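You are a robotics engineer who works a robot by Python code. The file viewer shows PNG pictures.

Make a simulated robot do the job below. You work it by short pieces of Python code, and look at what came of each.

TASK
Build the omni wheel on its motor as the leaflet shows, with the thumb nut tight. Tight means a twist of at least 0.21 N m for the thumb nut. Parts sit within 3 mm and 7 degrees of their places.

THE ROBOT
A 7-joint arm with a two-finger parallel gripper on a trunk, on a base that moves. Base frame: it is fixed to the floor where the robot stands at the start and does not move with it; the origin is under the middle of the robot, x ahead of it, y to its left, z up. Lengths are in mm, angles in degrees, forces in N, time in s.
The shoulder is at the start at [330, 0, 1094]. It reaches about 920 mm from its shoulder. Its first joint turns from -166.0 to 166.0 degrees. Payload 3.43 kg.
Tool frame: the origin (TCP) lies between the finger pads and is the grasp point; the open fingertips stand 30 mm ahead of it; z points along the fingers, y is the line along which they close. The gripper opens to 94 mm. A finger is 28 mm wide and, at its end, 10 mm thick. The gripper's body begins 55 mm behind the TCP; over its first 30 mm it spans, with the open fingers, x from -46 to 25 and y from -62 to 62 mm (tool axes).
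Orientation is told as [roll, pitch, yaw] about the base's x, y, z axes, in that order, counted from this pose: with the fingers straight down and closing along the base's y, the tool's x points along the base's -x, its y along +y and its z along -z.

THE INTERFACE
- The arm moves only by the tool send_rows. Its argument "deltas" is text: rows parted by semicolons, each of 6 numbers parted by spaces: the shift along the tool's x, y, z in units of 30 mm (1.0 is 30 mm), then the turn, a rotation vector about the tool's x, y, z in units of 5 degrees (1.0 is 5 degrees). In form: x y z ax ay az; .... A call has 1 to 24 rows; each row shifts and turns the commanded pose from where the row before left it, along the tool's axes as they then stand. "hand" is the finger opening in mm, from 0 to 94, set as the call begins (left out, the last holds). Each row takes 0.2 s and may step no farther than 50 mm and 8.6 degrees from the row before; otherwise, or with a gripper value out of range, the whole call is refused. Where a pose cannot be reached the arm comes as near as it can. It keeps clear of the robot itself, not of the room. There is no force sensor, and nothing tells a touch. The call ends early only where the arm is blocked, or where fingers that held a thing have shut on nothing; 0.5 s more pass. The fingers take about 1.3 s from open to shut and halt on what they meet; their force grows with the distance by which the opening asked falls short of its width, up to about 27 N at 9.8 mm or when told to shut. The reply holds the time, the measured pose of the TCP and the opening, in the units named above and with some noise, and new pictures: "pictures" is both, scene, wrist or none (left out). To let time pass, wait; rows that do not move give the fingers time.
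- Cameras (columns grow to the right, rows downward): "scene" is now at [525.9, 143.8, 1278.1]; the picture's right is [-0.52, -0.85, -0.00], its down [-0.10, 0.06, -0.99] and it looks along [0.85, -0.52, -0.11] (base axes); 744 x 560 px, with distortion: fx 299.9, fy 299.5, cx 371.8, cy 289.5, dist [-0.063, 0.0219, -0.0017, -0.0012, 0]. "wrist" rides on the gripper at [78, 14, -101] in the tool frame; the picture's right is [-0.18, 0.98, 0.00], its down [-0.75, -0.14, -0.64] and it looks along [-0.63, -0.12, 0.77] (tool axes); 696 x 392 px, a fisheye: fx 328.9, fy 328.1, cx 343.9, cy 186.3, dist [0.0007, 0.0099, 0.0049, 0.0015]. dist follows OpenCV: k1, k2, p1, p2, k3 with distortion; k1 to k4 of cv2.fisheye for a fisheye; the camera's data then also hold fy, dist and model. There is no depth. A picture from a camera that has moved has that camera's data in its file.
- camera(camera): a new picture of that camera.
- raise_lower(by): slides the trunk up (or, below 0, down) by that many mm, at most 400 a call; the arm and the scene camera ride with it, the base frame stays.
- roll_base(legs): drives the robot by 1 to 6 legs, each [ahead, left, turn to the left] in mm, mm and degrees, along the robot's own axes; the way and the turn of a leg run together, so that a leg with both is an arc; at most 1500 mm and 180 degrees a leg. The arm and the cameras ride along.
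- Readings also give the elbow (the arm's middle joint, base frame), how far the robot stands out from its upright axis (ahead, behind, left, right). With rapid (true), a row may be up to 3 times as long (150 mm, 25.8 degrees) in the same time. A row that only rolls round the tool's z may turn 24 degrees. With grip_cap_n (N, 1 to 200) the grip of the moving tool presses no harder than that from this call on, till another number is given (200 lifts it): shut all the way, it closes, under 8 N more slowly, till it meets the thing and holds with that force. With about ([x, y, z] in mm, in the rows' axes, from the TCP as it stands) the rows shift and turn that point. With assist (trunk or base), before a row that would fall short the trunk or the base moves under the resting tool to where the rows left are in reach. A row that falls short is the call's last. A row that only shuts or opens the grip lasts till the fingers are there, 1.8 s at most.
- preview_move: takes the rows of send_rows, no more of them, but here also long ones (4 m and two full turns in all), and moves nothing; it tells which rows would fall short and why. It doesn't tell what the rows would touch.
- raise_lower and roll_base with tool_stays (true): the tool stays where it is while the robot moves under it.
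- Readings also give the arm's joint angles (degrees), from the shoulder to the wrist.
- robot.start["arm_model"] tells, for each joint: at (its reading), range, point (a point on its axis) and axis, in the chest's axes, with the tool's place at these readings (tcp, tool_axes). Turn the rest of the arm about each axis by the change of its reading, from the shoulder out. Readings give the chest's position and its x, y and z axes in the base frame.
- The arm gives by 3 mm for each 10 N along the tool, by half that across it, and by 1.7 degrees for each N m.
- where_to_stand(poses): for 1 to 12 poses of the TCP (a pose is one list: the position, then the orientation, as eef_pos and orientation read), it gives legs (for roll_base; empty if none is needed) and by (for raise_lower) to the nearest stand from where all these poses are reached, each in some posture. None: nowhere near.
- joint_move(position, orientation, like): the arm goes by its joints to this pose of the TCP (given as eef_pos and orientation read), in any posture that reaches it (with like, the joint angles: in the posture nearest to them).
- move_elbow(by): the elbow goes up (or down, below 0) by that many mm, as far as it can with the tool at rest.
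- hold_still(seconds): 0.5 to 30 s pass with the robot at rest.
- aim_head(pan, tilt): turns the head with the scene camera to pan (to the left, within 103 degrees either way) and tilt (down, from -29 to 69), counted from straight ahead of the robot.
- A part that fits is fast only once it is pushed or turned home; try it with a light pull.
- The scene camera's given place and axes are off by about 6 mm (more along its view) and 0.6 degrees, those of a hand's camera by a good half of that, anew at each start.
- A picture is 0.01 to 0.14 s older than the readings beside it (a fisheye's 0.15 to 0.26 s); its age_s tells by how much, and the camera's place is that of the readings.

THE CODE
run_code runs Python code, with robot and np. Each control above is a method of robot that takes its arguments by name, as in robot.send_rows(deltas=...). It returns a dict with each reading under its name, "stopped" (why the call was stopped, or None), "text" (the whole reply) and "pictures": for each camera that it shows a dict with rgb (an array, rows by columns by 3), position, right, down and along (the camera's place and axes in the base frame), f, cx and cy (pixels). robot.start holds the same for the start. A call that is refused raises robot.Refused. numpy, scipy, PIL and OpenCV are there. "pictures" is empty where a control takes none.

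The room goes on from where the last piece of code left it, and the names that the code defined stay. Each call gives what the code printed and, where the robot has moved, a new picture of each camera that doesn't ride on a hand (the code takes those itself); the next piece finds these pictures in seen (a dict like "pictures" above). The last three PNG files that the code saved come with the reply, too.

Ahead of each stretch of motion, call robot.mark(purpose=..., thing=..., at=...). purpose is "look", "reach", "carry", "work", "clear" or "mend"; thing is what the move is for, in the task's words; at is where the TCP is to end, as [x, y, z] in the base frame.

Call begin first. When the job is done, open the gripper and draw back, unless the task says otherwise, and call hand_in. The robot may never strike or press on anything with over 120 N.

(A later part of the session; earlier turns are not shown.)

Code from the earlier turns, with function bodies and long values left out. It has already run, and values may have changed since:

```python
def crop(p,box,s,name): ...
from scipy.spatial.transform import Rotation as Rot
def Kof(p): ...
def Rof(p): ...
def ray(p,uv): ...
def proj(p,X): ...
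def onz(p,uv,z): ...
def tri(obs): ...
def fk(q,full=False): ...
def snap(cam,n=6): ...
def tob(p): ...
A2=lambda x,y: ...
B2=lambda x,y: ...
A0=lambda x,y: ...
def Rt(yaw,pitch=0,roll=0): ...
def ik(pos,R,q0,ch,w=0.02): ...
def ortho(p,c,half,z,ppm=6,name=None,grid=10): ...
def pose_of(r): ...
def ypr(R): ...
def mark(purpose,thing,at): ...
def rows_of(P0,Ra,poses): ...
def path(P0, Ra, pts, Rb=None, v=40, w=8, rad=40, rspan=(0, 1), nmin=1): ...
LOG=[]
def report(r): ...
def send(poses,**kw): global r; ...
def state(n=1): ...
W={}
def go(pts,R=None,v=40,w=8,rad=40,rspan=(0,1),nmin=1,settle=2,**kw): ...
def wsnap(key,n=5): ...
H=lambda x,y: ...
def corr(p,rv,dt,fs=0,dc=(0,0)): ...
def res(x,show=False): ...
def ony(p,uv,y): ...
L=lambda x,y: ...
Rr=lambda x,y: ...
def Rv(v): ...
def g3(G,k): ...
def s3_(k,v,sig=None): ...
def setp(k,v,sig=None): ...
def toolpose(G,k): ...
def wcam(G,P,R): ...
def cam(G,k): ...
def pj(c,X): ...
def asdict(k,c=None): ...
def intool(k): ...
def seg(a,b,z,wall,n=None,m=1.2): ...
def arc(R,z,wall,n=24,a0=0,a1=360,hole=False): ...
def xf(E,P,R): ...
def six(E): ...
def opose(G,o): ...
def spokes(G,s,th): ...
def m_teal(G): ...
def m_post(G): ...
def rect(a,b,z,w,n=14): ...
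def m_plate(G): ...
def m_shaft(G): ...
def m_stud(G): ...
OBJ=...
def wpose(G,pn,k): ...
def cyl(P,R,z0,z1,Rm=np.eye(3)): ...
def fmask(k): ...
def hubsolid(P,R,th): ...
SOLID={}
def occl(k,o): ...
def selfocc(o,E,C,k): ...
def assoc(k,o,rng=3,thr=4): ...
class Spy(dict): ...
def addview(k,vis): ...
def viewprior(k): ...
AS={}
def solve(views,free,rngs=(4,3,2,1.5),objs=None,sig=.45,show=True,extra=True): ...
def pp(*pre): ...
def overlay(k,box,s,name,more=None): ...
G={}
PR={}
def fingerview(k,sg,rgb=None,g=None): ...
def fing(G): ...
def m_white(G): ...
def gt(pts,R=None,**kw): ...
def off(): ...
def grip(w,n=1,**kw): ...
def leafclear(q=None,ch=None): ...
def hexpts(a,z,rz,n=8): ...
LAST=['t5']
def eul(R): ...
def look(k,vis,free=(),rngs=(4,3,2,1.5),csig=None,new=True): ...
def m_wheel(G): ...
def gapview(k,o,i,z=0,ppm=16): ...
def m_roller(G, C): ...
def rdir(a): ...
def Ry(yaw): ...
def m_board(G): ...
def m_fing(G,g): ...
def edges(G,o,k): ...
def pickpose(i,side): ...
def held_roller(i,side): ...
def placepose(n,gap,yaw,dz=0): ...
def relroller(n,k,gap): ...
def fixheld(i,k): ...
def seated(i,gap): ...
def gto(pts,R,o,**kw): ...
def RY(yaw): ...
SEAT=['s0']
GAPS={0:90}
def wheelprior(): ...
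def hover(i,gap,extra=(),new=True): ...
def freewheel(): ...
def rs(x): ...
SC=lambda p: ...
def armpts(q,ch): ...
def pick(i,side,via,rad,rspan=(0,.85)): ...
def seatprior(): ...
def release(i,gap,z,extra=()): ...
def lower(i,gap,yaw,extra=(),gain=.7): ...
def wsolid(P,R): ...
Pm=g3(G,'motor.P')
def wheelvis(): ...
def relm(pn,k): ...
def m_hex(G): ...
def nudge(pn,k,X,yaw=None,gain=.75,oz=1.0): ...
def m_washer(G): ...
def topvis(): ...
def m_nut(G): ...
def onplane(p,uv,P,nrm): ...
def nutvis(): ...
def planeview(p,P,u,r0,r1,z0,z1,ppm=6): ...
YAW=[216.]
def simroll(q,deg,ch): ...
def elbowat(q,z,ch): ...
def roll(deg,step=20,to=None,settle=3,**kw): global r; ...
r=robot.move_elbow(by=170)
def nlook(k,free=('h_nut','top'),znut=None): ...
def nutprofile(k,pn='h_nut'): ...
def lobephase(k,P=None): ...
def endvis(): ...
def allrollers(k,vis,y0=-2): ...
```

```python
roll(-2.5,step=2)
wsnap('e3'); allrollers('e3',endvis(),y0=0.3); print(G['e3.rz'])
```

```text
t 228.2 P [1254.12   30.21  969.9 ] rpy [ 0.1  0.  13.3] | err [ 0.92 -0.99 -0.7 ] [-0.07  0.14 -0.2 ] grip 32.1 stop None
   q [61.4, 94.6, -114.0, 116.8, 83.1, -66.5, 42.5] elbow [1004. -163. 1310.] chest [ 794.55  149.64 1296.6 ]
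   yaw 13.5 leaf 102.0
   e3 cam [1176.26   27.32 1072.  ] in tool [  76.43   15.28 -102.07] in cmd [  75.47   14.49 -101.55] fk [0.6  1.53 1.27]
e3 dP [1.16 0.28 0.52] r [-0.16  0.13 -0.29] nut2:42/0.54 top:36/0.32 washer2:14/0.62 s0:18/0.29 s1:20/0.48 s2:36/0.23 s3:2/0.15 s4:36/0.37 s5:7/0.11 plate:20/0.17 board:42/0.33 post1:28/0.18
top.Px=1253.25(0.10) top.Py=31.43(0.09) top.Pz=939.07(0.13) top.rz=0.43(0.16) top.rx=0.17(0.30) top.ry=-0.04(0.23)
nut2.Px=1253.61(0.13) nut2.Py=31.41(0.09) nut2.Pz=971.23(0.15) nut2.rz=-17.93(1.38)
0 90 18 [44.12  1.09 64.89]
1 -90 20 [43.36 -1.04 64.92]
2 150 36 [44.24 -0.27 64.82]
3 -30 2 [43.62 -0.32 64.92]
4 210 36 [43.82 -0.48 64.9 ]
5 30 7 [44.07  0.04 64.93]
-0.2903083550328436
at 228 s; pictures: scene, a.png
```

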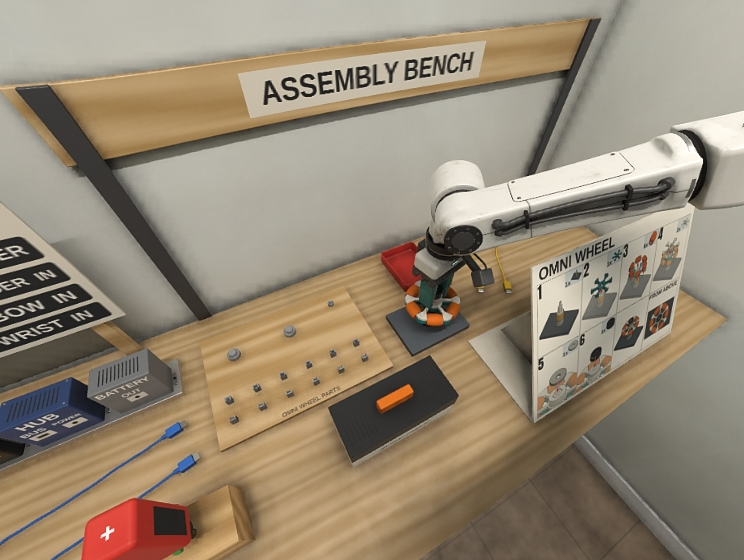

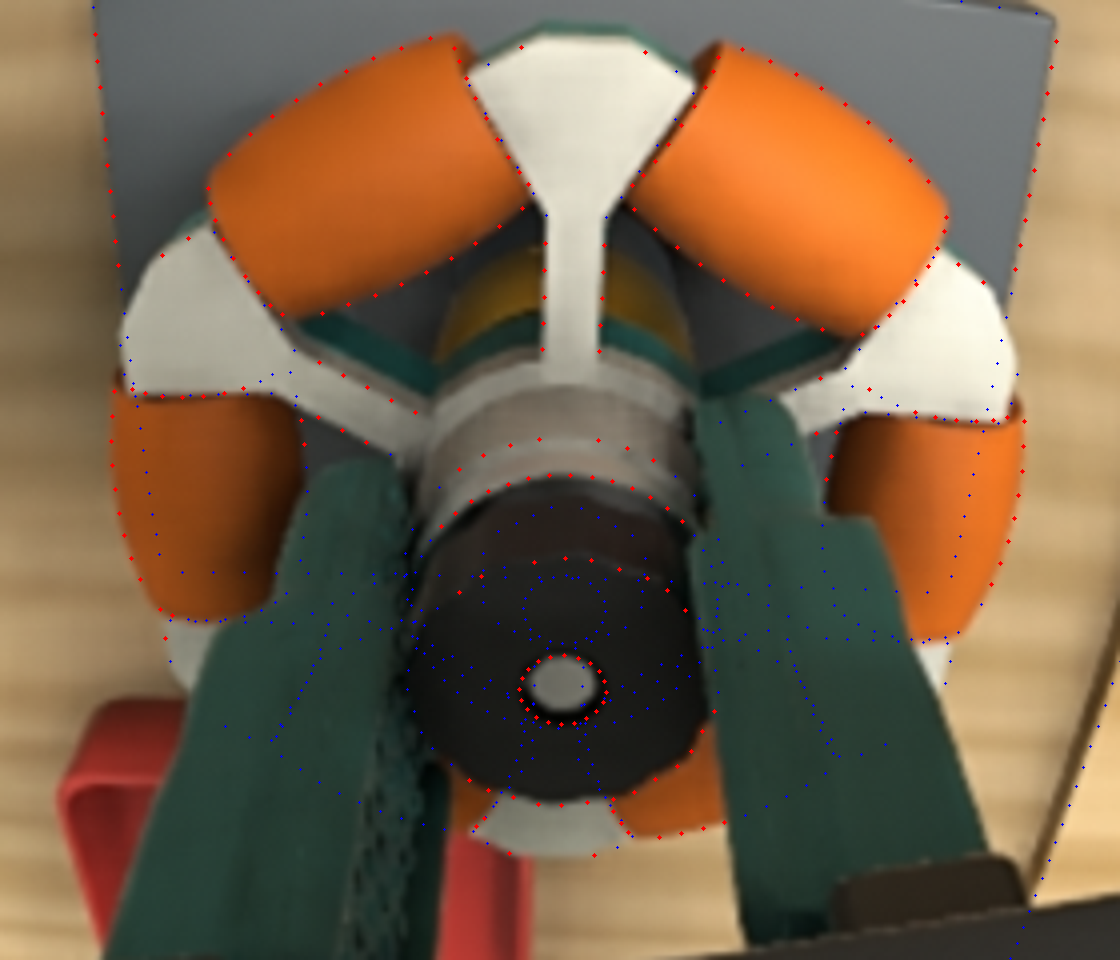

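```python
mark('reach','thumb nut',[1253.4,31.3,991.4])
grip(42)
YAW[0]=12.0
go([1253.35,31.1,990.6],Rv([.2,-.1,0])@Rt(YAW[0]),v=12,settle=2)
wsnap('e4'); allrollers('e4',endvis(),y0=0.3); print(G['e4.rz'])
```

```text
t 229.6 P [1253.75   30.47  969.9 ] rpy [ 0.2  0.1 13.8] | err [ 0.55 -0.73 -0.7 ] [0.03 0.24 0.3 ] grip 42.2 stop None
   q [61.4, 94.5, -114.0, 116.8, 83.1, -66.6, 42.0] elbow [1004. -163. 1310.] chest [ 794.55  149.64 1296.6 ]
t 230.5 P [1253.91   31.45  991.5 ] rpy [ 0.1 -0.1 12.4] | err [0.56 0.35 0.9 ] [-0.07  0.04  0.4 ] grip 42.2 stop None
   q [61.8, 97.3, -112.0, 118.0, 86.1, -67.1, 43.2] elbow [1000. -160. 1326.] chest [ 793.76  149.21 1293.6 ]
   e4 cam [1175.66   29.94 1093.3 ] in tool [  76.57   15.5  -101.91] in cmd [  75.99   15.33 -102.84] fk [0.54 0.16 0.65]
e4 dP [0.94 0.48 0.69] r [-0.21  0.09  0.38] nut2:53/0.69 top:47/0.18 washer2:14/0.54 s0:16/0.28 s1:27/0.59 s2:36/0.21 s3:8/0.17 s4:35/0.37 s5:12/0.30 plate:20/0.15 board:45/0.29 post1:26/0.08
top.Px=1253.20(0.09) top.Py=31.44(0.08) top.Pz=939.05(0.13) top.rz=0.69(0.13) top.rx=0.13(0.27) top.ry=0.23(0.24)
nut2.Px=1253.28(0.13) nut2.Py=31.41(0.09) nut2.Pz=971.26(0.16) nut2.rz=-18.24(1.28)
0 90 16 [44.08  1.2  64.91]
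1 -90 27 [43.52 -0.91 64.89]
2 150 36 [44.3  -0.16 64.86]
3 -30 8 [43.97 -0.11 64.92]
4 210 35 [43.85 -0.41 64.91]
5 30 12 [44.17  0.19 64.91]
0.384938040271701
at 231 s; pictures: scene, a.png
```

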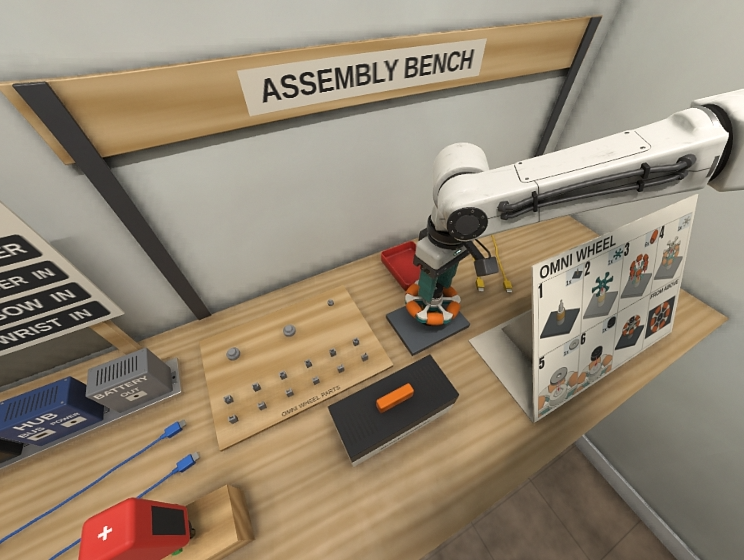

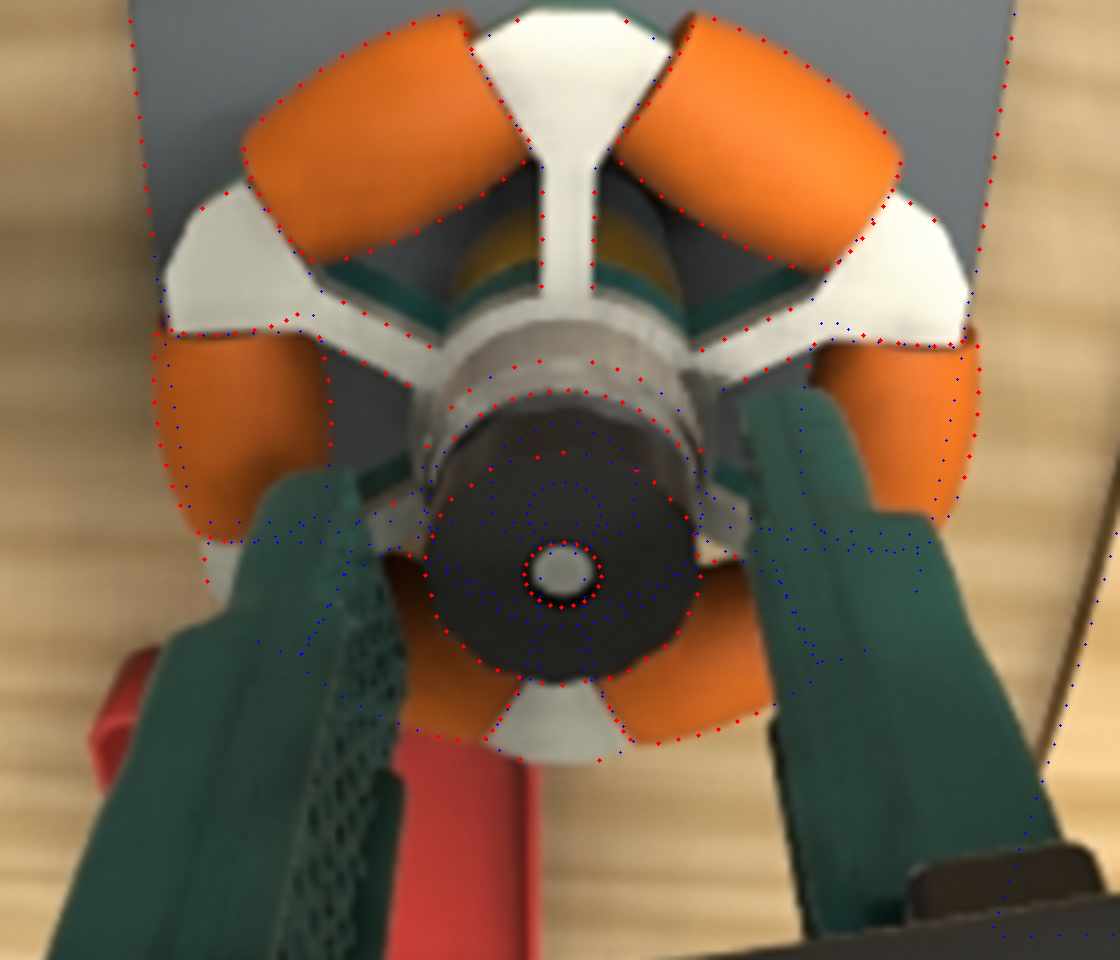

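```python
mark('work','thumb nut',[1253.4,31.3,991.4])
grip(0)
wsnap('e5'); allrollers('e5',endvis(),y0=0.5); print(G['e5.rz'])
roll(10,step=4)
wsnap('e6'); allrollers('e6',endvis(),y0=0); print(G['e6.rz'])
for k in('e4','e5','e6'): print(k,lobephase(k,g3(G,'nut2.P')))
```

```text
t 231.7 P [1254.05   31.19  990.9 ] rpy [ 0.2 -0.1 12.4] | err [0.7  0.09 0.3 ] [0.03 0.04 0.4 ] grip 28.3 stop None
   q [61.8, 97.2, -112.0, 118.0, 86.0, -67.1, 43.1] elbow [ 999. -158. 1330.] chest [ 793.98  149.22 1293.6 ]
   e5 cam [1176.01   28.21 1091.9 ] in tool [  76.68   14.2  -101.09] in cmd [  76.     13.56 -101.44] fk [0.67 0.74 0.79]
e5 dP [1.26 0.47 0.68] r [-0.14  0.09  0.34] nut2:35/0.63 top:43/0.14 washer2:12/0.85 s0:24/0.44 s1:30/0.53 s2:36/0.32 s3:4/0.13 s4:35/0.51 s5:7/0.07 plate:20/0.16 board:44/0.23 post1:26/0.13
top.Px=1253.26(0.10) top.Py=31.38(0.09) top.Pz=939.07(0.13) top.rz=0.62(0.14) top.rx=0.07(0.29) top.ry=0.23(0.22)
nut2.Px=1253.47(0.13) nut2.Py=31.32(0.10) nut2.Pz=971.23(0.17) nut2.rz=-19.78(1.87)
0 90 24 [44.05  1.2  64.91]
1 -90 30 [43.54 -0.46 64.91]
2 150 36 [44.17 -0.05 64.85]
3 -30 4 [43.82 -0.04 64.92]
4 210 35 [43.8  -0.44 64.91]
5 30 7 [44.2   0.25 64.93]
0.3402721897636038
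t 233.2 P [1254.18   31.15  990.9 ] rpy [-0.1 -0.1  2.6] | err [0.83 0.05 0.3 ] [-0.3   0.01  0.6 ] grip 28.2 stop None
   q [62.0, 96.7, -111.7, 118.0, 85.5, -67.8, 53.0] elbow [1000. -163. 1323.] chest [ 793.9   149.17 1293.6 ]
   yaw 2.0 leaf 118.0
   e6 cam [1176.02   42.03 1091.8 ] in tool [  77.41   14.24 -101.06] in cmd [  76.71   13.97 -101.3 ] fk [ 0.31 -0.33  0.34]
e6 dP [1.32 0.4  0.92] r [-0.3   0.01  0.67] nut2:36/0.62 top:42/0.21 washer2:12/0.67 s0:29/0.39 s1:22/0.36 s2:32/0.30 s3:6/0.15 s4:36/0.44 s5:5/0.05 plate:18/0.18 board:35/0.44 post1:27/0.07
top.Px=1253.23(0.10) top.Py=31.45(0.09) top.Pz=939.07(0.13) top.rz=0.02(0.14) top.rx=-0.08(0.32) top.ry=0.12(0.23)
nut2.Px=1253.51(0.13) nut2.Py=31.30(0.10) nut2.Pz=971.24(0.17) nut2.rz=-21.27(1.78)
0 90 29 [44.21  0.26 64.91]
1 -90 22 [43.49 -1.36 64.91]
2 150 32 [44.28 -0.35 64.94]
3 -30 6 [43.35 -0.35 64.92]
4 210 36 [43.84 -0.69 64.91]
5 30 5 [43.79 -0.1  64.92]
0.6653333018705402
e4 (np.float64(14.2), np.float64(0.28))
e5 (np.float64(13.4), np.float64(0.27))
e6 (np.float64(19.2), np.float64(0.33))
at 233 s; pictures: scene, a.png
```

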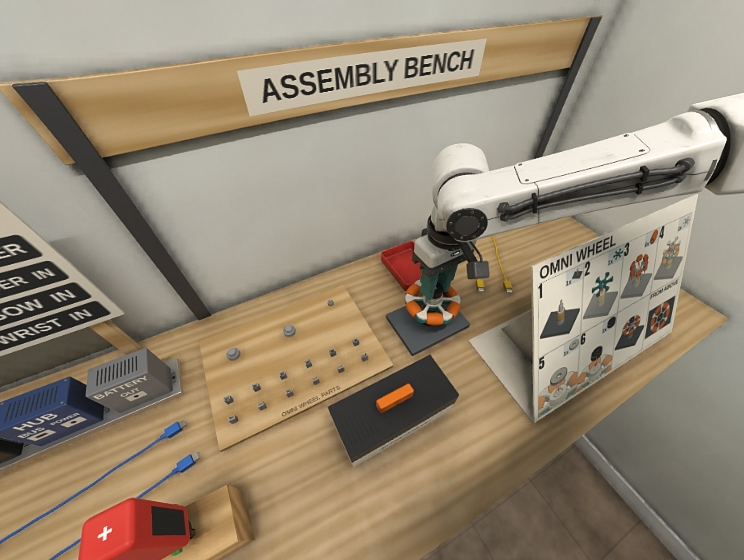

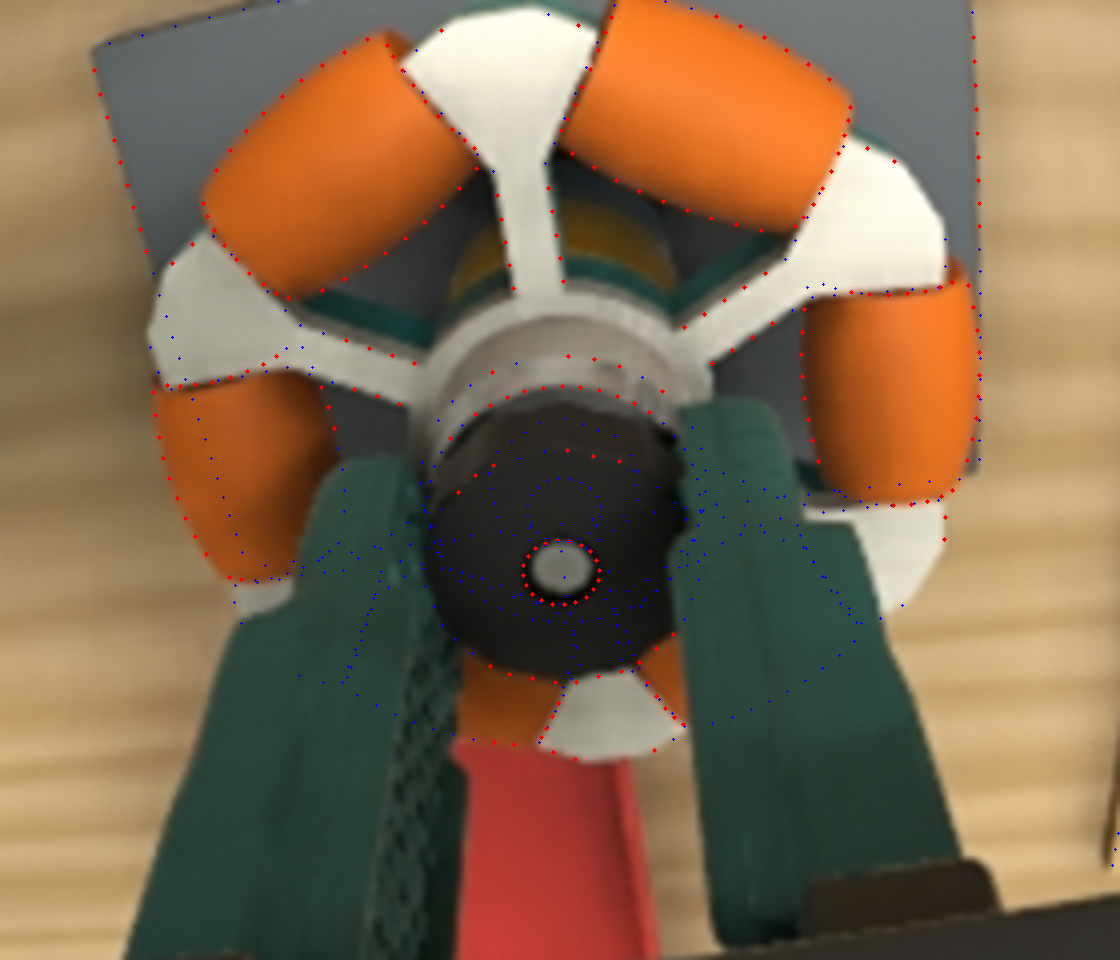

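```python
ks=list(W.keys())[-18:]
for k in ks:
    try:
        Rc=W[k]['cmd'][1]; yaw=np.degrees(np.arctan2(-Rc[1,0],-Rc[0,0]))
        ph=lobephase(k,g3(G,'nut2.P')) if k+'.rz' in G else None
        print(k,'yaw %.1f'%yaw,'z',W[k]['cmd'][0][2],'grip',W[k]['grip'],'rz',round(G.get(k+'.rz',np.nan),2),W[k].get('r2'),ph)
    except Exception as e: print(k,e)
```

```text
code76:6: RuntimeWarning: invalid value encountered in divide
  im=cv2.remap(W[k]['rgbf'],uv[...,0],uv[...,1],cv2.INTER_CUBIC)[...,0]; g=gaussian_filter1d(im,3,axis=0,order=1).clip(0)**3; e=(g*rr[:,None]).sum(0)/g.sum(0)
n14 yaw 90.0 z 991.5 grip 28.3 rz 0.27 [-0.26  0.05  0.27] (np.float64(nan), np.float64(nan))
n15 yaw 43.0 z 991.5 grip 28.3 rz 0.37 [-0.2   0.13  0.4 ] (np.float64(nan), np.float64(nan))
n16 yaw -4.0 z 991.5 grip 28.3 rz 0.37 [-0.22  0.28  0.41] (np.float64(nan), np.float64(nan))
n17 yaw -51.0 z 991.5 grip 28.3 rz 0.27 [-0.02  0.38  0.32] (np.float64(nan), np.float64(nan))
n18 yaw -103.0 z 991.5 grip 28.3 rz 0.38 [0.05 0.04 0.41] (np.float64(nan), np.float64(nan))
n19 yaw -103.0 z 991.5 grip 39.1 rz 0.39 [0.05 0.05 0.42] (np.float64(nan), np.float64(nan))
n20 yaw -163.0 z 991.0 grip 28.0 rz -0.01 [ 0.2   0.06 -0.05] (np.float64(nan), np.float64(nan))
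n21 yaw 127.0 z 990.4 grip 28.2 rz -0.26 [-0.13 -0.16 -0.25] (np.float64(nan), np.float64(nan))
n22 yaw 57.0 z 990.4 grip 28.2 rz 0.12 [-0.27 -0.06  0.09] (np.float64(nan), np.float64(nan))
n23 yaw -13.0 z 990.4 grip 28.1 rz 0.92 [-0.14  0.38  0.9 ] (np.float64(nan), np.float64(nan))
n24 yaw -25.0 z 990.4 grip 28.1 rz 0.86 [-0.3   0.06  0.85] (np.float64(nan), np.float64(nan))
n25 yaw -25.0 z 990.4 grip 42.6 rz 0.29 [-0.17  0.04  0.25] (np.float64(nan), np.float64(nan))
e1 yaw 7.5 z 970.6 grip 31.7 rz 0.26 [-0.03  0.23  0.3 ] (np.float64(nan), np.float64(nan))
e2 yaw 11.0 z 970.6 grip 31.7 rz -0.43 [-0.2   0.02 -0.26] (np.float64(nan), np.float64(nan))
e3 yaw 13.5 z 970.6 grip 32.1 rz -0.29 [-0.12  0.18 -0.12] (np.float64(nan), np.float64(nan))
e4 yaw 12.0 z 990.6 grip 42.2 rz 0.38 [-0.19  0.15  0.39] (np.float64(nan), np.float64(nan))
e5 yaw 12.0 z 990.6 grip 28.3 rz 0.34 [-0.16  0.13  0.35] (np.float64(nan), np.float64(nan))
e6 yaw 2.0 z 990.6 grip 28.2 rz 0.67 [-0.34  0.03  0.64] (np.float64(nan), np.float64(nan))
at 233 s; pictures: none, as the robot has not moved
```

```python
import dis,linecache
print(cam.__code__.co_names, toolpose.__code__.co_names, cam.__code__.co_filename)
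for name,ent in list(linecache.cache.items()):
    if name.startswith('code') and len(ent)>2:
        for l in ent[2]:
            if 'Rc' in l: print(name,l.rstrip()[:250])
users=[n_ for n_,f_ in list(globals().items()) if hasattr(f_,'__code__') and any(x in f_.__code__.co_names for x in('Rc','ks','ph','yaw','f'))]
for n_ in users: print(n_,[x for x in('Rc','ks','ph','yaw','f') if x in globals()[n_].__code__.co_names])
print([ (i.opname,i.argrepr) for i in dis.get_instructions(cam) if i.argrepr])
```

```text
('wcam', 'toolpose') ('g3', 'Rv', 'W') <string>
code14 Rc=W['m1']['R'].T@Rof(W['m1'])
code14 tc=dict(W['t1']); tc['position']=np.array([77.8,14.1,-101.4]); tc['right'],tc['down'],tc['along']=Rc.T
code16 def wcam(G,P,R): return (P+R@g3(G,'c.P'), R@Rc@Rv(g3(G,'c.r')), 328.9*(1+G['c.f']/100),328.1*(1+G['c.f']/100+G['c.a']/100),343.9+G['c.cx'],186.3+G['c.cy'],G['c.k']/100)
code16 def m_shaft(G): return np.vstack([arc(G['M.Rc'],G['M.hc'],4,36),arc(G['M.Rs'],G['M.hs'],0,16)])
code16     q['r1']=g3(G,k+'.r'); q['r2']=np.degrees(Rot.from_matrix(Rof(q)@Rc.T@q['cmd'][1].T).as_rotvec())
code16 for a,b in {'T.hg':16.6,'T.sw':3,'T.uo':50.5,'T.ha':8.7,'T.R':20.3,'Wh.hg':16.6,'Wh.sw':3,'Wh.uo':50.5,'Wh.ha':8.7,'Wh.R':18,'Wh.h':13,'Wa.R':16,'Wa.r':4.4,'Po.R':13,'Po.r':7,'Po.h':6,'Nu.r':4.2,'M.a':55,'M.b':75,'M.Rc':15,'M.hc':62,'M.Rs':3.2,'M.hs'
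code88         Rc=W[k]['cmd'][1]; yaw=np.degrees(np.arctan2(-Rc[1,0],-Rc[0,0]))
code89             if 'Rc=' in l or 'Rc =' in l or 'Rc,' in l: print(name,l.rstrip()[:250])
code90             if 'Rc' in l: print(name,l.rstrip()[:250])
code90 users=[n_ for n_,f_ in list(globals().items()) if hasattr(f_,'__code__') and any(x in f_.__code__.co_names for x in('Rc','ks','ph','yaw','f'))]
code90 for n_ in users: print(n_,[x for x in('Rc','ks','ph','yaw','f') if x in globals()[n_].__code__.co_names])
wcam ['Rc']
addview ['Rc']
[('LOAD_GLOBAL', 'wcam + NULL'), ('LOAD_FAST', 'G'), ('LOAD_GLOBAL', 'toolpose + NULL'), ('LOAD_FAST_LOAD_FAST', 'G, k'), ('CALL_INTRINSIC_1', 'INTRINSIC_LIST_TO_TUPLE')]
at 233 s; pictures: none, as the robot has not moved
```

```python
Rc=W['m1']['R'].T@Rof(W['m1'])
print(Rc)
for k in ks[6:]:
    print(k,'grip',W[k]['grip'],'rz',round(G.get(k+'.rz',np.nan),2),W[k].get('r2'),lobephase(k,g3(G,'nut2.P')))
```

```text
[[-0.18 -0.75 -0.63]
 [ 0.98 -0.14 -0.12]
 [-0.   -0.64  0.77]]
n20 grip 28.0 rz -0.01 [ 0.2   0.06 -0.05] (np.float64(13.9), np.float64(0.27))
n21 grip 28.2 rz -0.26 [-0.13 -0.16 -0.25] (np.float64(15.1), np.float64(0.25))
n22 grip 28.2 rz 0.12 [-0.27 -0.06  0.09] (np.float64(14.9), np.float64(0.2))
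n23 grip 28.1 rz 0.92 [-0.14  0.38  0.9 ] (np.float64(18.0), np.float64(0.35))
n24 grip 28.1 rz 0.86 [-0.3   0.06  0.85] (np.float64(18.0), np.float64(0.23))
n25 grip 42.6 rz 0.29 [-0.17  0.04  0.25] (np.float64(17.7), np.float64(0.21))
e1 grip 31.7 rz 0.26 [-0.03  0.23  0.3 ] (np.float64(15.7), np.float64(0.29))
e2 grip 31.7 rz -0.43 [-0.2   0.02 -0.26] (np.float64(14.7), np.float64(0.24))
e3 grip 32.1 rz -0.29 [-0.12  0.18 -0.12] (np.float64(14.1), np.float64(0.27))
e4 grip 42.2 rz 0.38 [-0.19  0.15  0.39] (np.float64(14.2), np.float64(0.28))
e5 grip 28.3 rz 0.34 [-0.16  0.13  0.35] (np.float64(13.4), np.float64(0.27))
e6 grip 28.2 rz 0.67 [-0.34  0.03  0.64] (np.float64(19.2), np.float64(0.33))
at 233 s; pictures: none, as the robot has not moved
```

```python
roll(12,step=6)
wsnap('e7'); allrollers('e7',endvis(),y0=-.5); print(G['e7.rz'],W['e7']['r2'],lobephase('e7',g3(G,'nut2.P')))
```

```text
t 234.5 P [1253.88   30.87  991.  ] rpy [ 0.1  0.  -9.3] | err [ 0.53 -0.23  0.4 ] [-0.11  0.06  0.7 ] grip 28.6 stop None
   q [62.1, 96.1, -111.6, 117.8, 85.3, -68.0, 64.8] elbow [ 999. -161. 1322.] chest [ 793.51  148.63 1295.7 ]
   yaw -10.0 leaf 117.0
   e7 cam [1181.08   58.08 1092.8 ] in tool [  76.24   15.27 -101.77] in cmd [  75.74   14.41 -102.23] fk [ 0.12 -0.3  -0.15]
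e7 dP [0.85 0.07 1.01] r [-0.16  0.12  0.65] nut2:36/0.47 top:48/0.21 washer2:11/0.41 s0:34/0.31 s1:13/0.11 s2:28/0.30 s3:11/0.37 s4:36/0.36 plate:26/0.16 board:32/0.33 post1:27/0.11
top.Px=1253.20(0.09) top.Py=31.47(0.09) top.Pz=939.01(0.13) top.rz=-0.11(0.15) top.rx=-0.22(0.30) top.ry=-0.18(0.23)
nut2.Px=1253.36(0.13) nut2.Py=31.33(0.10) nut2.Pz=971.21(0.17) nut2.rz=-22.89(1.64)
0 90 34 [44.26 -0.02 64.87]
1 -90 13 [43.44 -1.62 64.91]
2 150 28 [44.4  -0.6  64.92]
3 -30 11 [43.93 -0.34 64.93]
4 210 36 [44.01 -0.93 64.88]
5 30 0 [47.37 -1.66 64.95]
0.6512267603219414 [-0.12  0.06  0.54] (np.float64(29.2), np.float64(0.18))
at 235 s; pictures: scene, a.png
```

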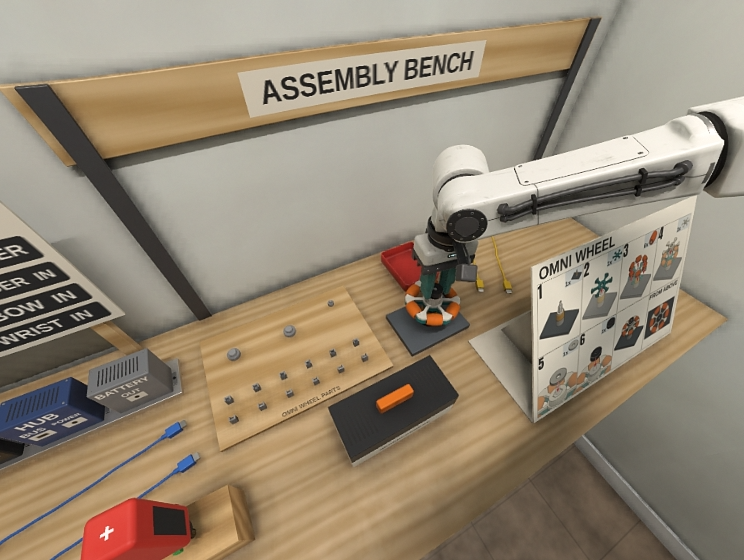

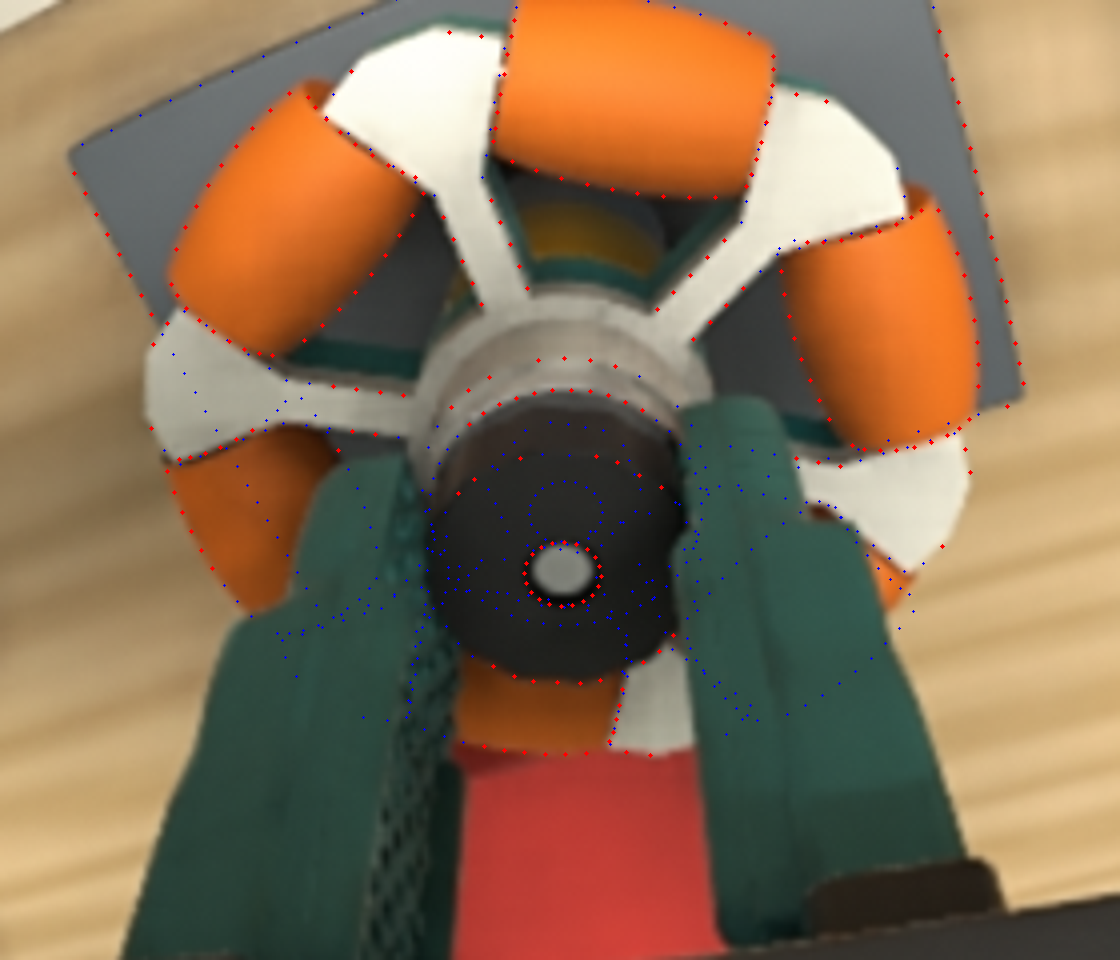

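```python
for (r_,P_,R_) in LOG[-62:]:
    Pm_,Rm_=pose_of(r_)
    e_=np.degrees(Rot.from_matrix(Rm_@R_.T).as_rotvec())
    y_=np.degrees(np.arctan2(-R_[1,0],-R_[0,0]))
    print('t %.1f yaw %7.1f z %.1f dP %s drot %s grip %.1f q7 %.1f'%(r_.get('time',r_.get('t',0)) or 0,y_,P_[2],np.round(Pm_-P_,2),np.round(e_,2),r_['gripper_width'],r_['joint angles'][6]))
print(r['text'])
```

```text
t 116.8 yaw    28.3 z 982.7 dP [ 0.42 -0.15  1.52] drot [-0.17 -0.12  0.25] grip 29.1 q7 24.6
t 118.5 yaw    28.1 z 963.7 dP [ 0.07 -0.7   1.02] drot [-0.17 -0.12  0.35] grip 29.1 q7 24.5
t 119.3 yaw    28.1 z 963.7 dP [ 0.06 -0.48  0.52] drot [-0.17 -0.12  0.35] grip 34.0 q7 24.5
t 120.4 yaw    28.1 z 998.3 dP [0.96 1.02 0.9 ] drot [-0.17 -0.12  0.35] grip 34.0 q7 25.0
t 123.5 yaw    27.9 z 920.8 dP [-1.1   0.35 -0.73] drot [-0.2   0.15  0.31] grip 48.1 q7 46.4
t 124.7 yaw    27.9 z 899.8 dP [-0.94  0.89 -0.05] drot [-0.12  0.2   0.31] grip 48.1 q7 45.4
t 125.9 yaw    27.9 z 899.8 dP [-0.39  0.27  0.15] drot [-0.12  0.2   0.31] grip 29.3 q7 45.4
t 129.6 yaw     0.3 z 1016.2 dP [0.75 0.79 0.73] drot [-0.1 -0.1  0.1] grip 29.3 q7 53.4
t 131.1 yaw     0.1 z 989.7 dP [ 1.5   0.94 -0.14] drot [-0.13 -0.09  0.27] grip 29.3 q7 53.3
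t 132.6 yaw    -0.2 z 978.3 dP [1.37 0.47 0.18] drot [-0.25  0.14  0.07] grip 29.3 q7 53.6
t 134.3 yaw    -0.2 z 967.3 dP [ 0.01 -0.37  3.86] drot [-0.15 -0.06  0.17] grip 29.3 q7 53.3
t 134.7 yaw    -0.2 z 969.9 dP [ 0.01 -0.37  1.26] drot [-0.15 -0.06  0.17] grip 29.3 q7 53.4
t 135.5 yaw    -0.2 z 969.9 dP [ 0.28 -0.46  0.96] drot [-0.15  0.04  0.17] grip 43.1 q7 53.3
t 138.8 yaw    -0.0 z 901.7 dP [-0.5  -0.95  1.9 ] drot [ 0.  -0.1  0.5] grip 43.1 q7 70.1
t 140.0 yaw    -0.0 z 888.7 dP [-1.14 -0.14  0.  ] drot [ 0.  -0.2  0.5] grip 43.1 q7 69.8
t 141.0 yaw    -0.0 z 888.7 dP [-1.    1.52  1.2 ] drot [ 0.  -0.2  0.5] grip 30.1 q7 69.7
t 144.3 yaw    -0.0 z 1003.7 dP [ 1.08  0.84 -0.42] drot [-0.15 -0.15  0.5 ] grip 30.1 q7 53.2
t 145.6 yaw    -0.0 z 994.7 dP [ 1.47 -0.13  1.58] drot [-0.15 -0.05  0.5 ] grip 30.1 q7 53.1
t 147.1 yaw    -0.0 z 980.8 dP [1.93 0.43 1.28] drot [-0.15 -0.15  0.5 ] grip 30.1 q7 52.9
t 148.1 yaw    -0.0 z 980.8 dP [1.94 0.21 1.48] drot [-0.15 -0.05  0.5 ] grip 42.2 q7 52.9
t 152.0 yaw    96.0 z 910.5 dP [-0.84  0.51  1.8 ] drot [-0.1   0.19 -0.1 ] grip 42.2 q7 -37.4
t 154.9 yaw   126.0 z 892.8 dP [-0.18  0.24  0.7 ] drot [0.16 0.02 0.4 ] grip 42.2 q7 -68.3
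t 155.9 yaw   126.0 z 892.8 dP [0.31 0.16 1.2 ] drot [0.16 0.02 0.4 ] grip 28.4 q7 -68.4
t 159.6 yaw  -144.0 z 1007.4 dP [ 1.08 -0.25 -0.32] drot [ 0.05 -0.    0.  ] grip 28.4 q7 -161.5
t 161.1 yaw  -144.0 z 1001.4 dP [ 0.75  0.44 -0.02] drot [ 0.05 -0.    0.  ] grip 28.4 q7 -161.4
t 162.2 yaw  -144.0 z 996.4 dP [-0.   -0.47 -0.12] drot [ 0.05 -0.    0.1 ] grip 28.4 q7 -161.4
t 163.3 yaw  -144.0 z 991.9 dP [ 0.14 -0.32  4.38] drot [ 0.05 -0.    0.1 ] grip 28.4 q7 -161.5
t 166.2 yaw    90.0 z 994.1 dP [ 0.35 -0.63  2.17] drot [-0.25 -0.    0.3 ] grip 28.4 q7 -36.6
t 169.5 yaw  -110.0 z 994.1 dP [0.86 0.85 1.68] drot [-0.21  0.23  0.  ] grip 28.4 q7 158.3
t 170.3 yaw  -110.0 z 994.1 dP [1.04 0.73 1.38] drot [-0.21  0.23  0.  ] grip 39.1 q7 158.3
t 175.7 yaw  -140.0 z 994.6 dP [0.49 0.6  1.1 ] drot [-0.22  0.18  0.5 ] grip 39.1 q7 -164.8
t 176.7 yaw  -140.0 z 994.6 dP [0.62 0.78 0.8 ] drot [-0.14  0.24  0.4 ] grip 28.5 q7 -164.7
t 181.0 yaw  -110.0 z 993.2 dP [ 0.66  1.14 -0.1 ] drot [-0.02  0.16  0.3 ] grip 28.5 q7 164.7
t 182.0 yaw  -110.0 z 993.2 dP [ 1.47 -0.81 -0.3 ] drot [-0.02  0.16  0.3 ] grip 39.4 q7 164.6
t 186.1 yaw  -140.0 z 993.4 dP [ 1.55 -0.33  1.2 ] drot [-0.01  0.09  0.3 ] grip 39.4 q7 -164.8
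t 187.0 yaw  -140.0 z 993.4 dP [ 1.1  -0.12 -0.1 ] drot [0.07 0.15 0.3 ] grip 28.2 q7 -164.7
t 191.3 yaw  -110.0 z 992.1 dP [ 0.15  0.17 -0.3 ] drot [0.11 0.22 0.2 ] grip 28.2 q7 164.8
t 192.2 yaw  -110.0 z 992.1 dP [ 0.68  0.45 -0.2 ] drot [0.11 0.22 0.2 ] grip 39.2 q7 164.7
t 196.2 yaw  -140.0 z 992.3 dP [-0.54 -0.47  0.  ] drot [-0.01  0.09  0.3 ] grip 39.2 q7 -164.5
t 197.2 yaw  -140.0 z 992.3 dP [-0.   -0.41  0.5 ] drot [-0.01  0.09  0.3 ] grip 28.3 q7 -164.5
t 200.1 yaw    90.0 z 991.5 dP [-0.   -0.41  0.8 ] drot [-0.25  0.2   0.3 ] grip 28.3 q7 -34.5
t 202.0 yaw    43.0 z 991.5 dP [-0.06 -0.1   0.  ] drot [-0.22  0.17  0.4 ] grip 28.3 q7 12.1
t 203.9 yaw    -4.0 z 991.5 dP [-0.06 -0.1  -0.1 ] drot [-0.24  0.21  0.5 ] grip 28.3 q7 59.1
t 205.8 yaw   -51.0 z 991.5 dP [-0.06 -0.1  -0.3 ] drot [-0.14  0.24  0.4 ] grip 28.3 q7 106.0
t 207.7 yaw  -103.0 z 991.5 dP [-0.06 -0.1  -0.5 ] drot [-0.07 -0.02  0.4 ] grip 28.3 q7 157.7
t 208.5 yaw  -103.0 z 991.5 dP [ 0.2   0.49 -0.7 ] drot [-0.07 -0.02  0.4 ] grip 39.1 q7 157.7
t 212.1 yaw  -163.0 z 991.0 dP [ 0.32  0.8  -0.3 ] drot [0.17 0.09 0.5 ] grip 39.1 q7 -142.0
t 212.9 yaw  -163.0 z 991.0 dP [2.56 0.63 0.8 ] drot [0.17 0.09 0.1 ] grip 28.0 q7 -141.6
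t 215.2 yaw   127.0 z 990.4 dP [ 0.99 -0.89  2.  ] drot [-0.03 -0.06 -0.2 ] grip 28.2 q7 -71.1
t 217.3 yaw    57.0 z 990.4 dP [ 0.62 -0.4   2.  ] drot [-0.12 -0.04  0.1 ] grip 28.2 q7 -1.4
t 219.4 yaw   -13.0 z 990.4 dP [1.01 0.14 1.6 ] drot [-0.09  0.39  0.9 ] grip 28.1 q7 67.5
t 221.1 yaw   -25.0 z 990.4 dP [0.92 0.1  1.5 ] drot [-0.19  0.01  0.8 ] grip 28.1 q7 79.8
t 222.1 yaw   -25.0 z 990.4 dP [1.19 0.01 1.1 ] drot [-0.19  0.01  0.4 ] grip 42.6 q7 80.3
t 223.6 yaw     7.5 z 970.6 dP [ 0.61 -1.27 -0.6 ] drot [-0.09  0.01  0.3 ] grip 42.6 q7 47.9
t 225.4 yaw     7.5 z 970.6 dP [ 0.52 -1.09 -0.8 ] drot [-0.1   0.11  0.3 ] grip 31.7 q7 47.9
t 226.7 yaw    11.0 z 970.6 dP [ 0.83 -1.04 -0.7 ] drot [-0.2  0.1 -0.3] grip 31.7 q7 45.2
t 228.2 yaw    13.5 z 970.6 dP [ 0.92 -0.99 -0.7 ] drot [-0.1   0.12 -0.2 ] grip 32.1 q7 42.5
t 229.6 yaw    13.5 z 970.6 dP [ 0.55 -0.73 -0.7 ] drot [-0.03  0.24  0.3 ] grip 42.2 q7 42.0
t 230.5 yaw    12.0 z 990.6 dP [0.56 0.35 0.9 ] drot [-0.08  0.02  0.4 ] grip 42.2 q7 43.2
t 231.7 yaw    12.0 z 990.6 dP [0.7  0.09 0.3 ] drot [0.02 0.04 0.4 ] grip 28.3 q7 43.1
t 233.2 yaw     2.0 z 990.6 dP [0.83 0.05 0.3 ] drot [-0.3 -0.   0.6] grip 28.2 q7 53.0
t 234.5 yaw   -10.0 z 990.6 dP [ 0.53 -0.23  0.4 ] drot [-0.1   0.08  0.7 ] grip 28.6 q7 64.8
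time: 234.5
eef_pos: [1121.6, -561.4, 991.0]
orientation: [0.1, 0.0, -37.3]
gripper_width: 28.6
joint angles: [62.1, 96.1, -111.6, 117.8, 85.3, -68.0, 64.8]
elbow: [806.3, -610.9, 1322.0]
joints allow a turn about the tool's z of: [110.0, -230.0]
trunk travel left (down, up): [-489.0, 121.0]
robot x, y, heading: [478.2, -83.1, -27.9]
stands out: [840.0, 450.0, 319.0, 391.0]
chest position: [770.4, -241.3, 1295.7]
chest axes: [[0.8826, -0.4701, -0.0001], [0.4701, 0.8826, 0.0001], [0.0001, -0.0001, 1.0]]
head pan, tilt: [-27.9, 50.0]
at 235 s; pictures: none, as the robot has not moved
```

```python
roll(21,step=8)
wsnap('e8'); allrollers('e8',endvis(),y0=-.5); print(G['e8.rz'],W['e8']['r2'],lobephase('e8',g3(G,'nut2.P')))
```

```text
t 236.0 P [1254.03   31.86  990.6 ] rpy [  0.2   0.2 -30.4] | err [0.68 0.76 0.  ] [-0.02  0.18  0.6 ] grip 28.5 stop None
   q [62.6, 95.2, -110.8, 117.9, 85.0, -69.0, 85.6] elbow [ 995. -166. 1319.] chest [ 793.51  148.63 1296.  ]
   yaw -31.0 leaf 116.0
   e8 cam [1193.96   83.05 1092.8 ] in tool [  78.07   14.12 -101.88] in cmd [  77.69   14.35 -102.12] fk [-1.   -1.28  0.74]
e8 dP [ 0.47 -0.1   0.76] r [0.01 0.1  0.64] nut2:39/0.41 top:36/0.26 washer2:12/0.90 s0:35/0.12 s1:6/0.30 s2:29/0.32 s3:13/0.20 s4:35/0.56 s5:14/0.25 plate:24/0.21 board:21/0.21 post1:2/0.52
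top.Px=1253.36(0.10) top.Py=31.50(0.10) top.Pz=939.08(0.13) top.rz=-0.35(0.16) top.rx=0.25(0.31) top.ry=-0.14(0.32)
nut2.Px=1253.42(0.12) nut2.Py=31.34(0.12) nut2.Pz=971.16(0.17) nut2.rz=-23.27(1.56)
0 90 35 [44.14 -0.43 64.92]
1 -90 6 [43.4  -1.52 64.92]
2 150 29 [44.19 -1.08 64.98]
3 -30 13 [44.06 -0.86 64.93]
4 210 35 [43.74 -1.24 64.9 ]
5 30 14 [44.28  0.36 64.92]
0.6443614159020677 [0.07 0.13 0.63] (np.float64(21.2), np.float64(0.32))
at 236 s; pictures: scene, a.png
```

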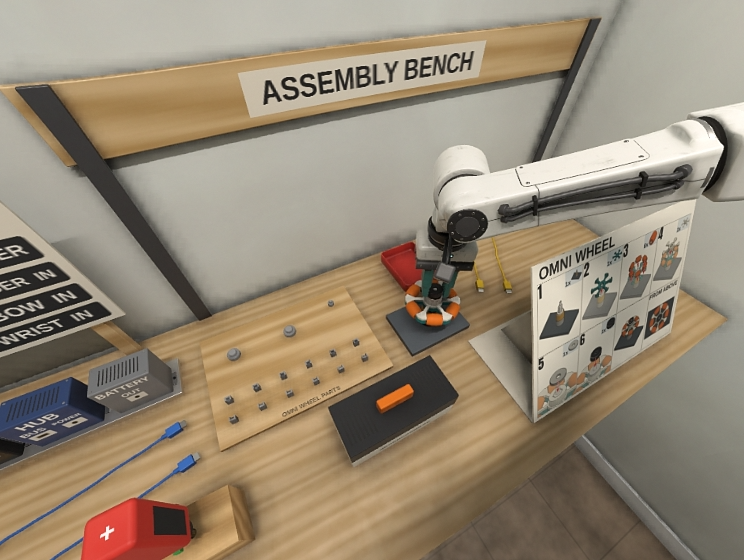

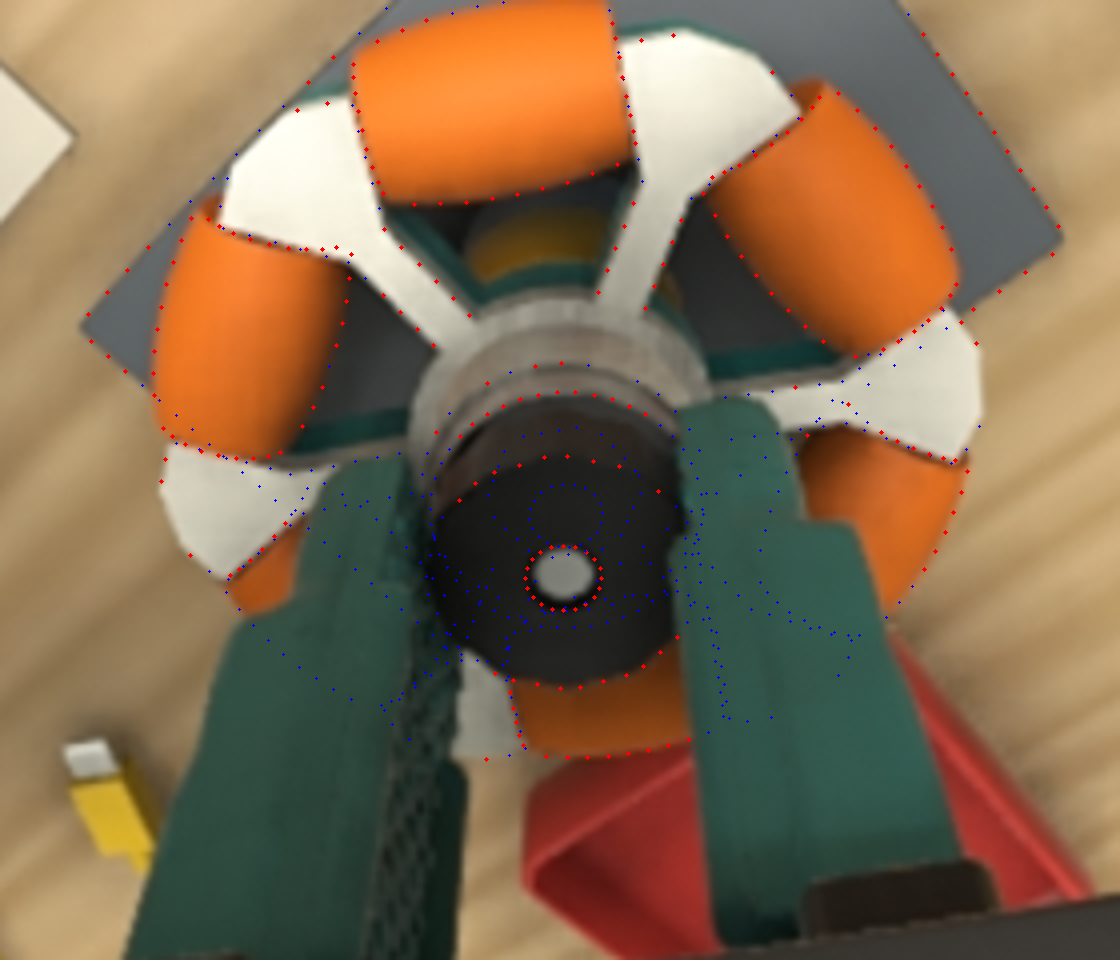

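```python
mark('clear','thumb nut',[1253.4,31.3,991.4])
grip(42,n=2)
wsnap('e9'); allrollers('e9',endvis(),y0=-.3); print(G['e9.rz'],W['e9']['r2'],lobephase('e9',g3(G,'nut2.P')))
```

```text
t 237.2 P [1254.39   31.6   990.8 ] rpy [  0.2   0.2 -30.9] | err [1.04 0.5  0.2 ] [-0.02  0.18  0.1 ] grip 42.8 stop None
   q [62.5, 95.2, -110.8, 117.8, 85.0, -69.0, 86.1] elbow [ 995. -166. 1319.] chest [ 793.55  148.54 1295.9 ]
   e9 cam [1195.09   82.64 1092.9 ] in tool [  77.45   13.69 -101.78] in cmd [  76.51   14.57 -102.22] fk [-0.66 -0.88  0.46]
e9 dP [ 0.76 -0.39  0.79] r [0.02 0.1  0.03] nut2:55/0.62 top:43/0.26 washer2:16/0.54 s0:36/0.24 s1:4/0.29 s2:29/0.41 s3:20/0.51 s4:35/0.45 s5:8/0.22 plate:24/0.15 board:20/0.22
top.Px=1253.32(0.09) top.Py=31.50(0.09) top.Pz=939.05(0.13) top.rz=-0.44(0.14) top.rx=0.33(0.30) top.ry=-0.07(0.25)
nut2.Px=1253.43(0.11) nut2.Py=31.42(0.11) nut2.Pz=971.23(0.16) nut2.rz=-24.59(1.32)
0 90 36 [44.12 -0.37 64.92]
1 -90 4 [43.63 -0.38 64.92]
2 150 29 [44.21 -1.15 64.98]
3 -30 20 [44.02 -0.64 64.97]
4 210 35 [43.74 -1.34 64.89]
5 30 8 [44.07  0.28 64.92]
0.034091424223680486 [0.02 0.19 0.02] (np.float64(21.4), np.float64(0.32))
at 237 s; pictures: scene, a.png
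```

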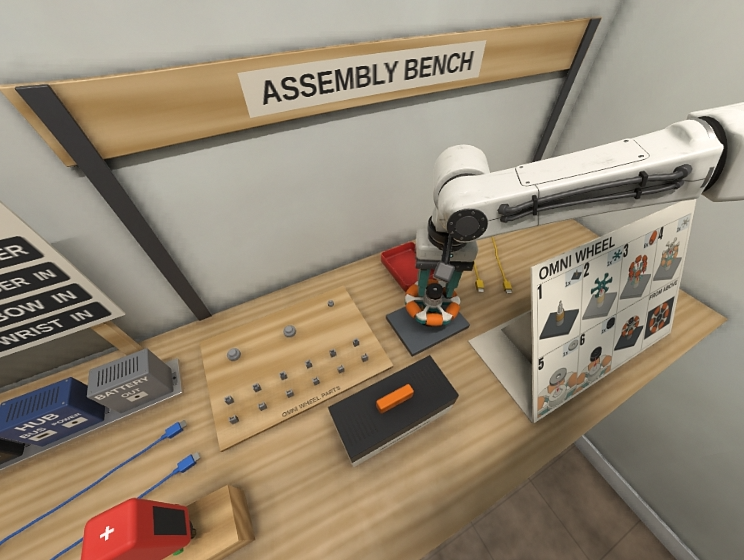

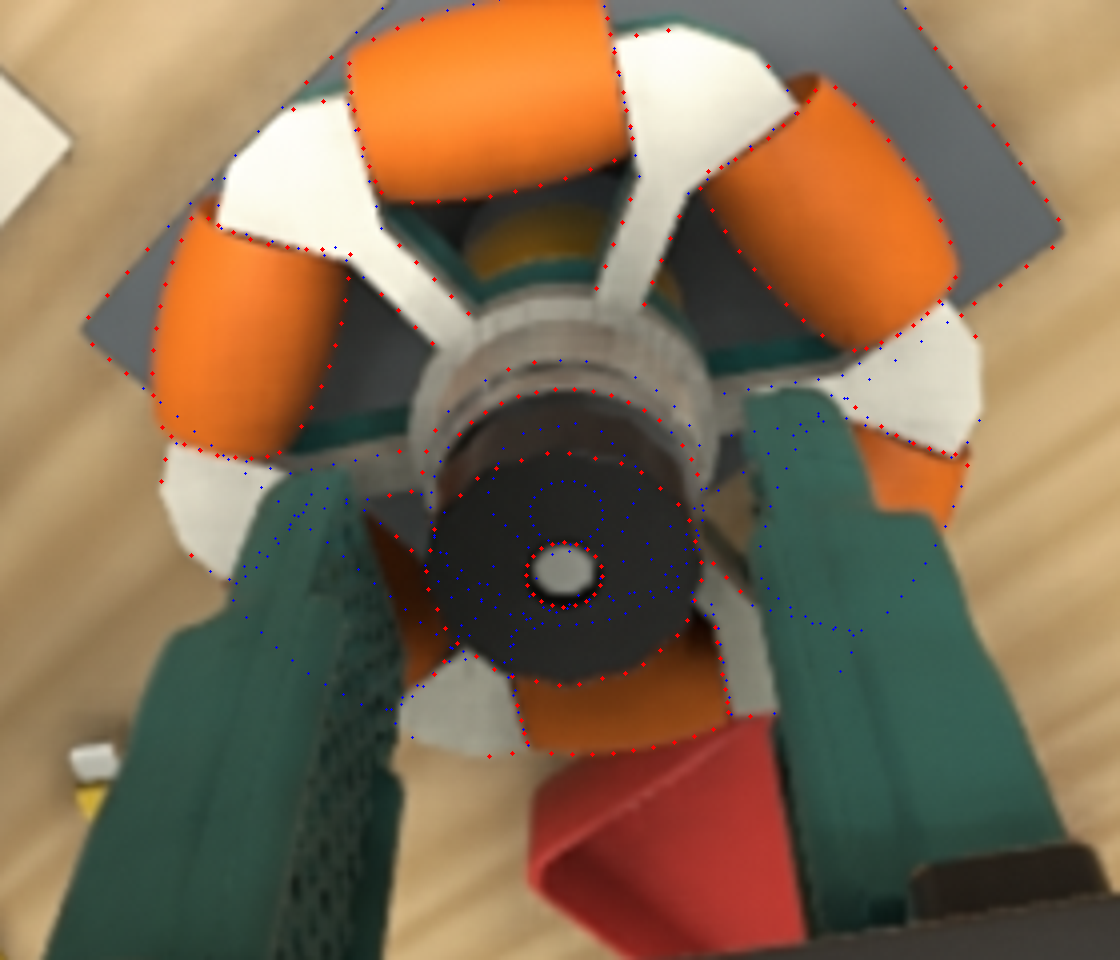

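```python
mark('clear','omni wheel',[1235,60,1120])
go([[1253.35,31.1,1040],[1235,60,1120]],v=35,settle=2)
print(leafclear())
wsnap('f1')
from PIL import Image
Image.fromarray(W['f1']['rgb']).resize((1392,784),Image.LANCZOS).save('b.png')
sf=snap('scene',5)
Image.fromarray(np.clip(sf['rgb'],0,255).astype(np.uint8)).crop((340,220,540,380)).resize((1200,960),Image.LANCZOS).save('c.png')
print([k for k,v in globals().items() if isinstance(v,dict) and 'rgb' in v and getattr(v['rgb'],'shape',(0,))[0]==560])
```

```text
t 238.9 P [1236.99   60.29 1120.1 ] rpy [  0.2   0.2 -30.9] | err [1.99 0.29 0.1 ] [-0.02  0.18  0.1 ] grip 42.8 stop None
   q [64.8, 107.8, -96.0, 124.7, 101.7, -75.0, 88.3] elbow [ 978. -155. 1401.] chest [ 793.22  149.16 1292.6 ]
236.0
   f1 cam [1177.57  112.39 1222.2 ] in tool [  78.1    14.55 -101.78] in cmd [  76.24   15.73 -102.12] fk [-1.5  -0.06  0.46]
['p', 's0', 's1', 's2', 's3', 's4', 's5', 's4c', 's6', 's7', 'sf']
at 239 s; pictures: scene, b.png, c.png
```

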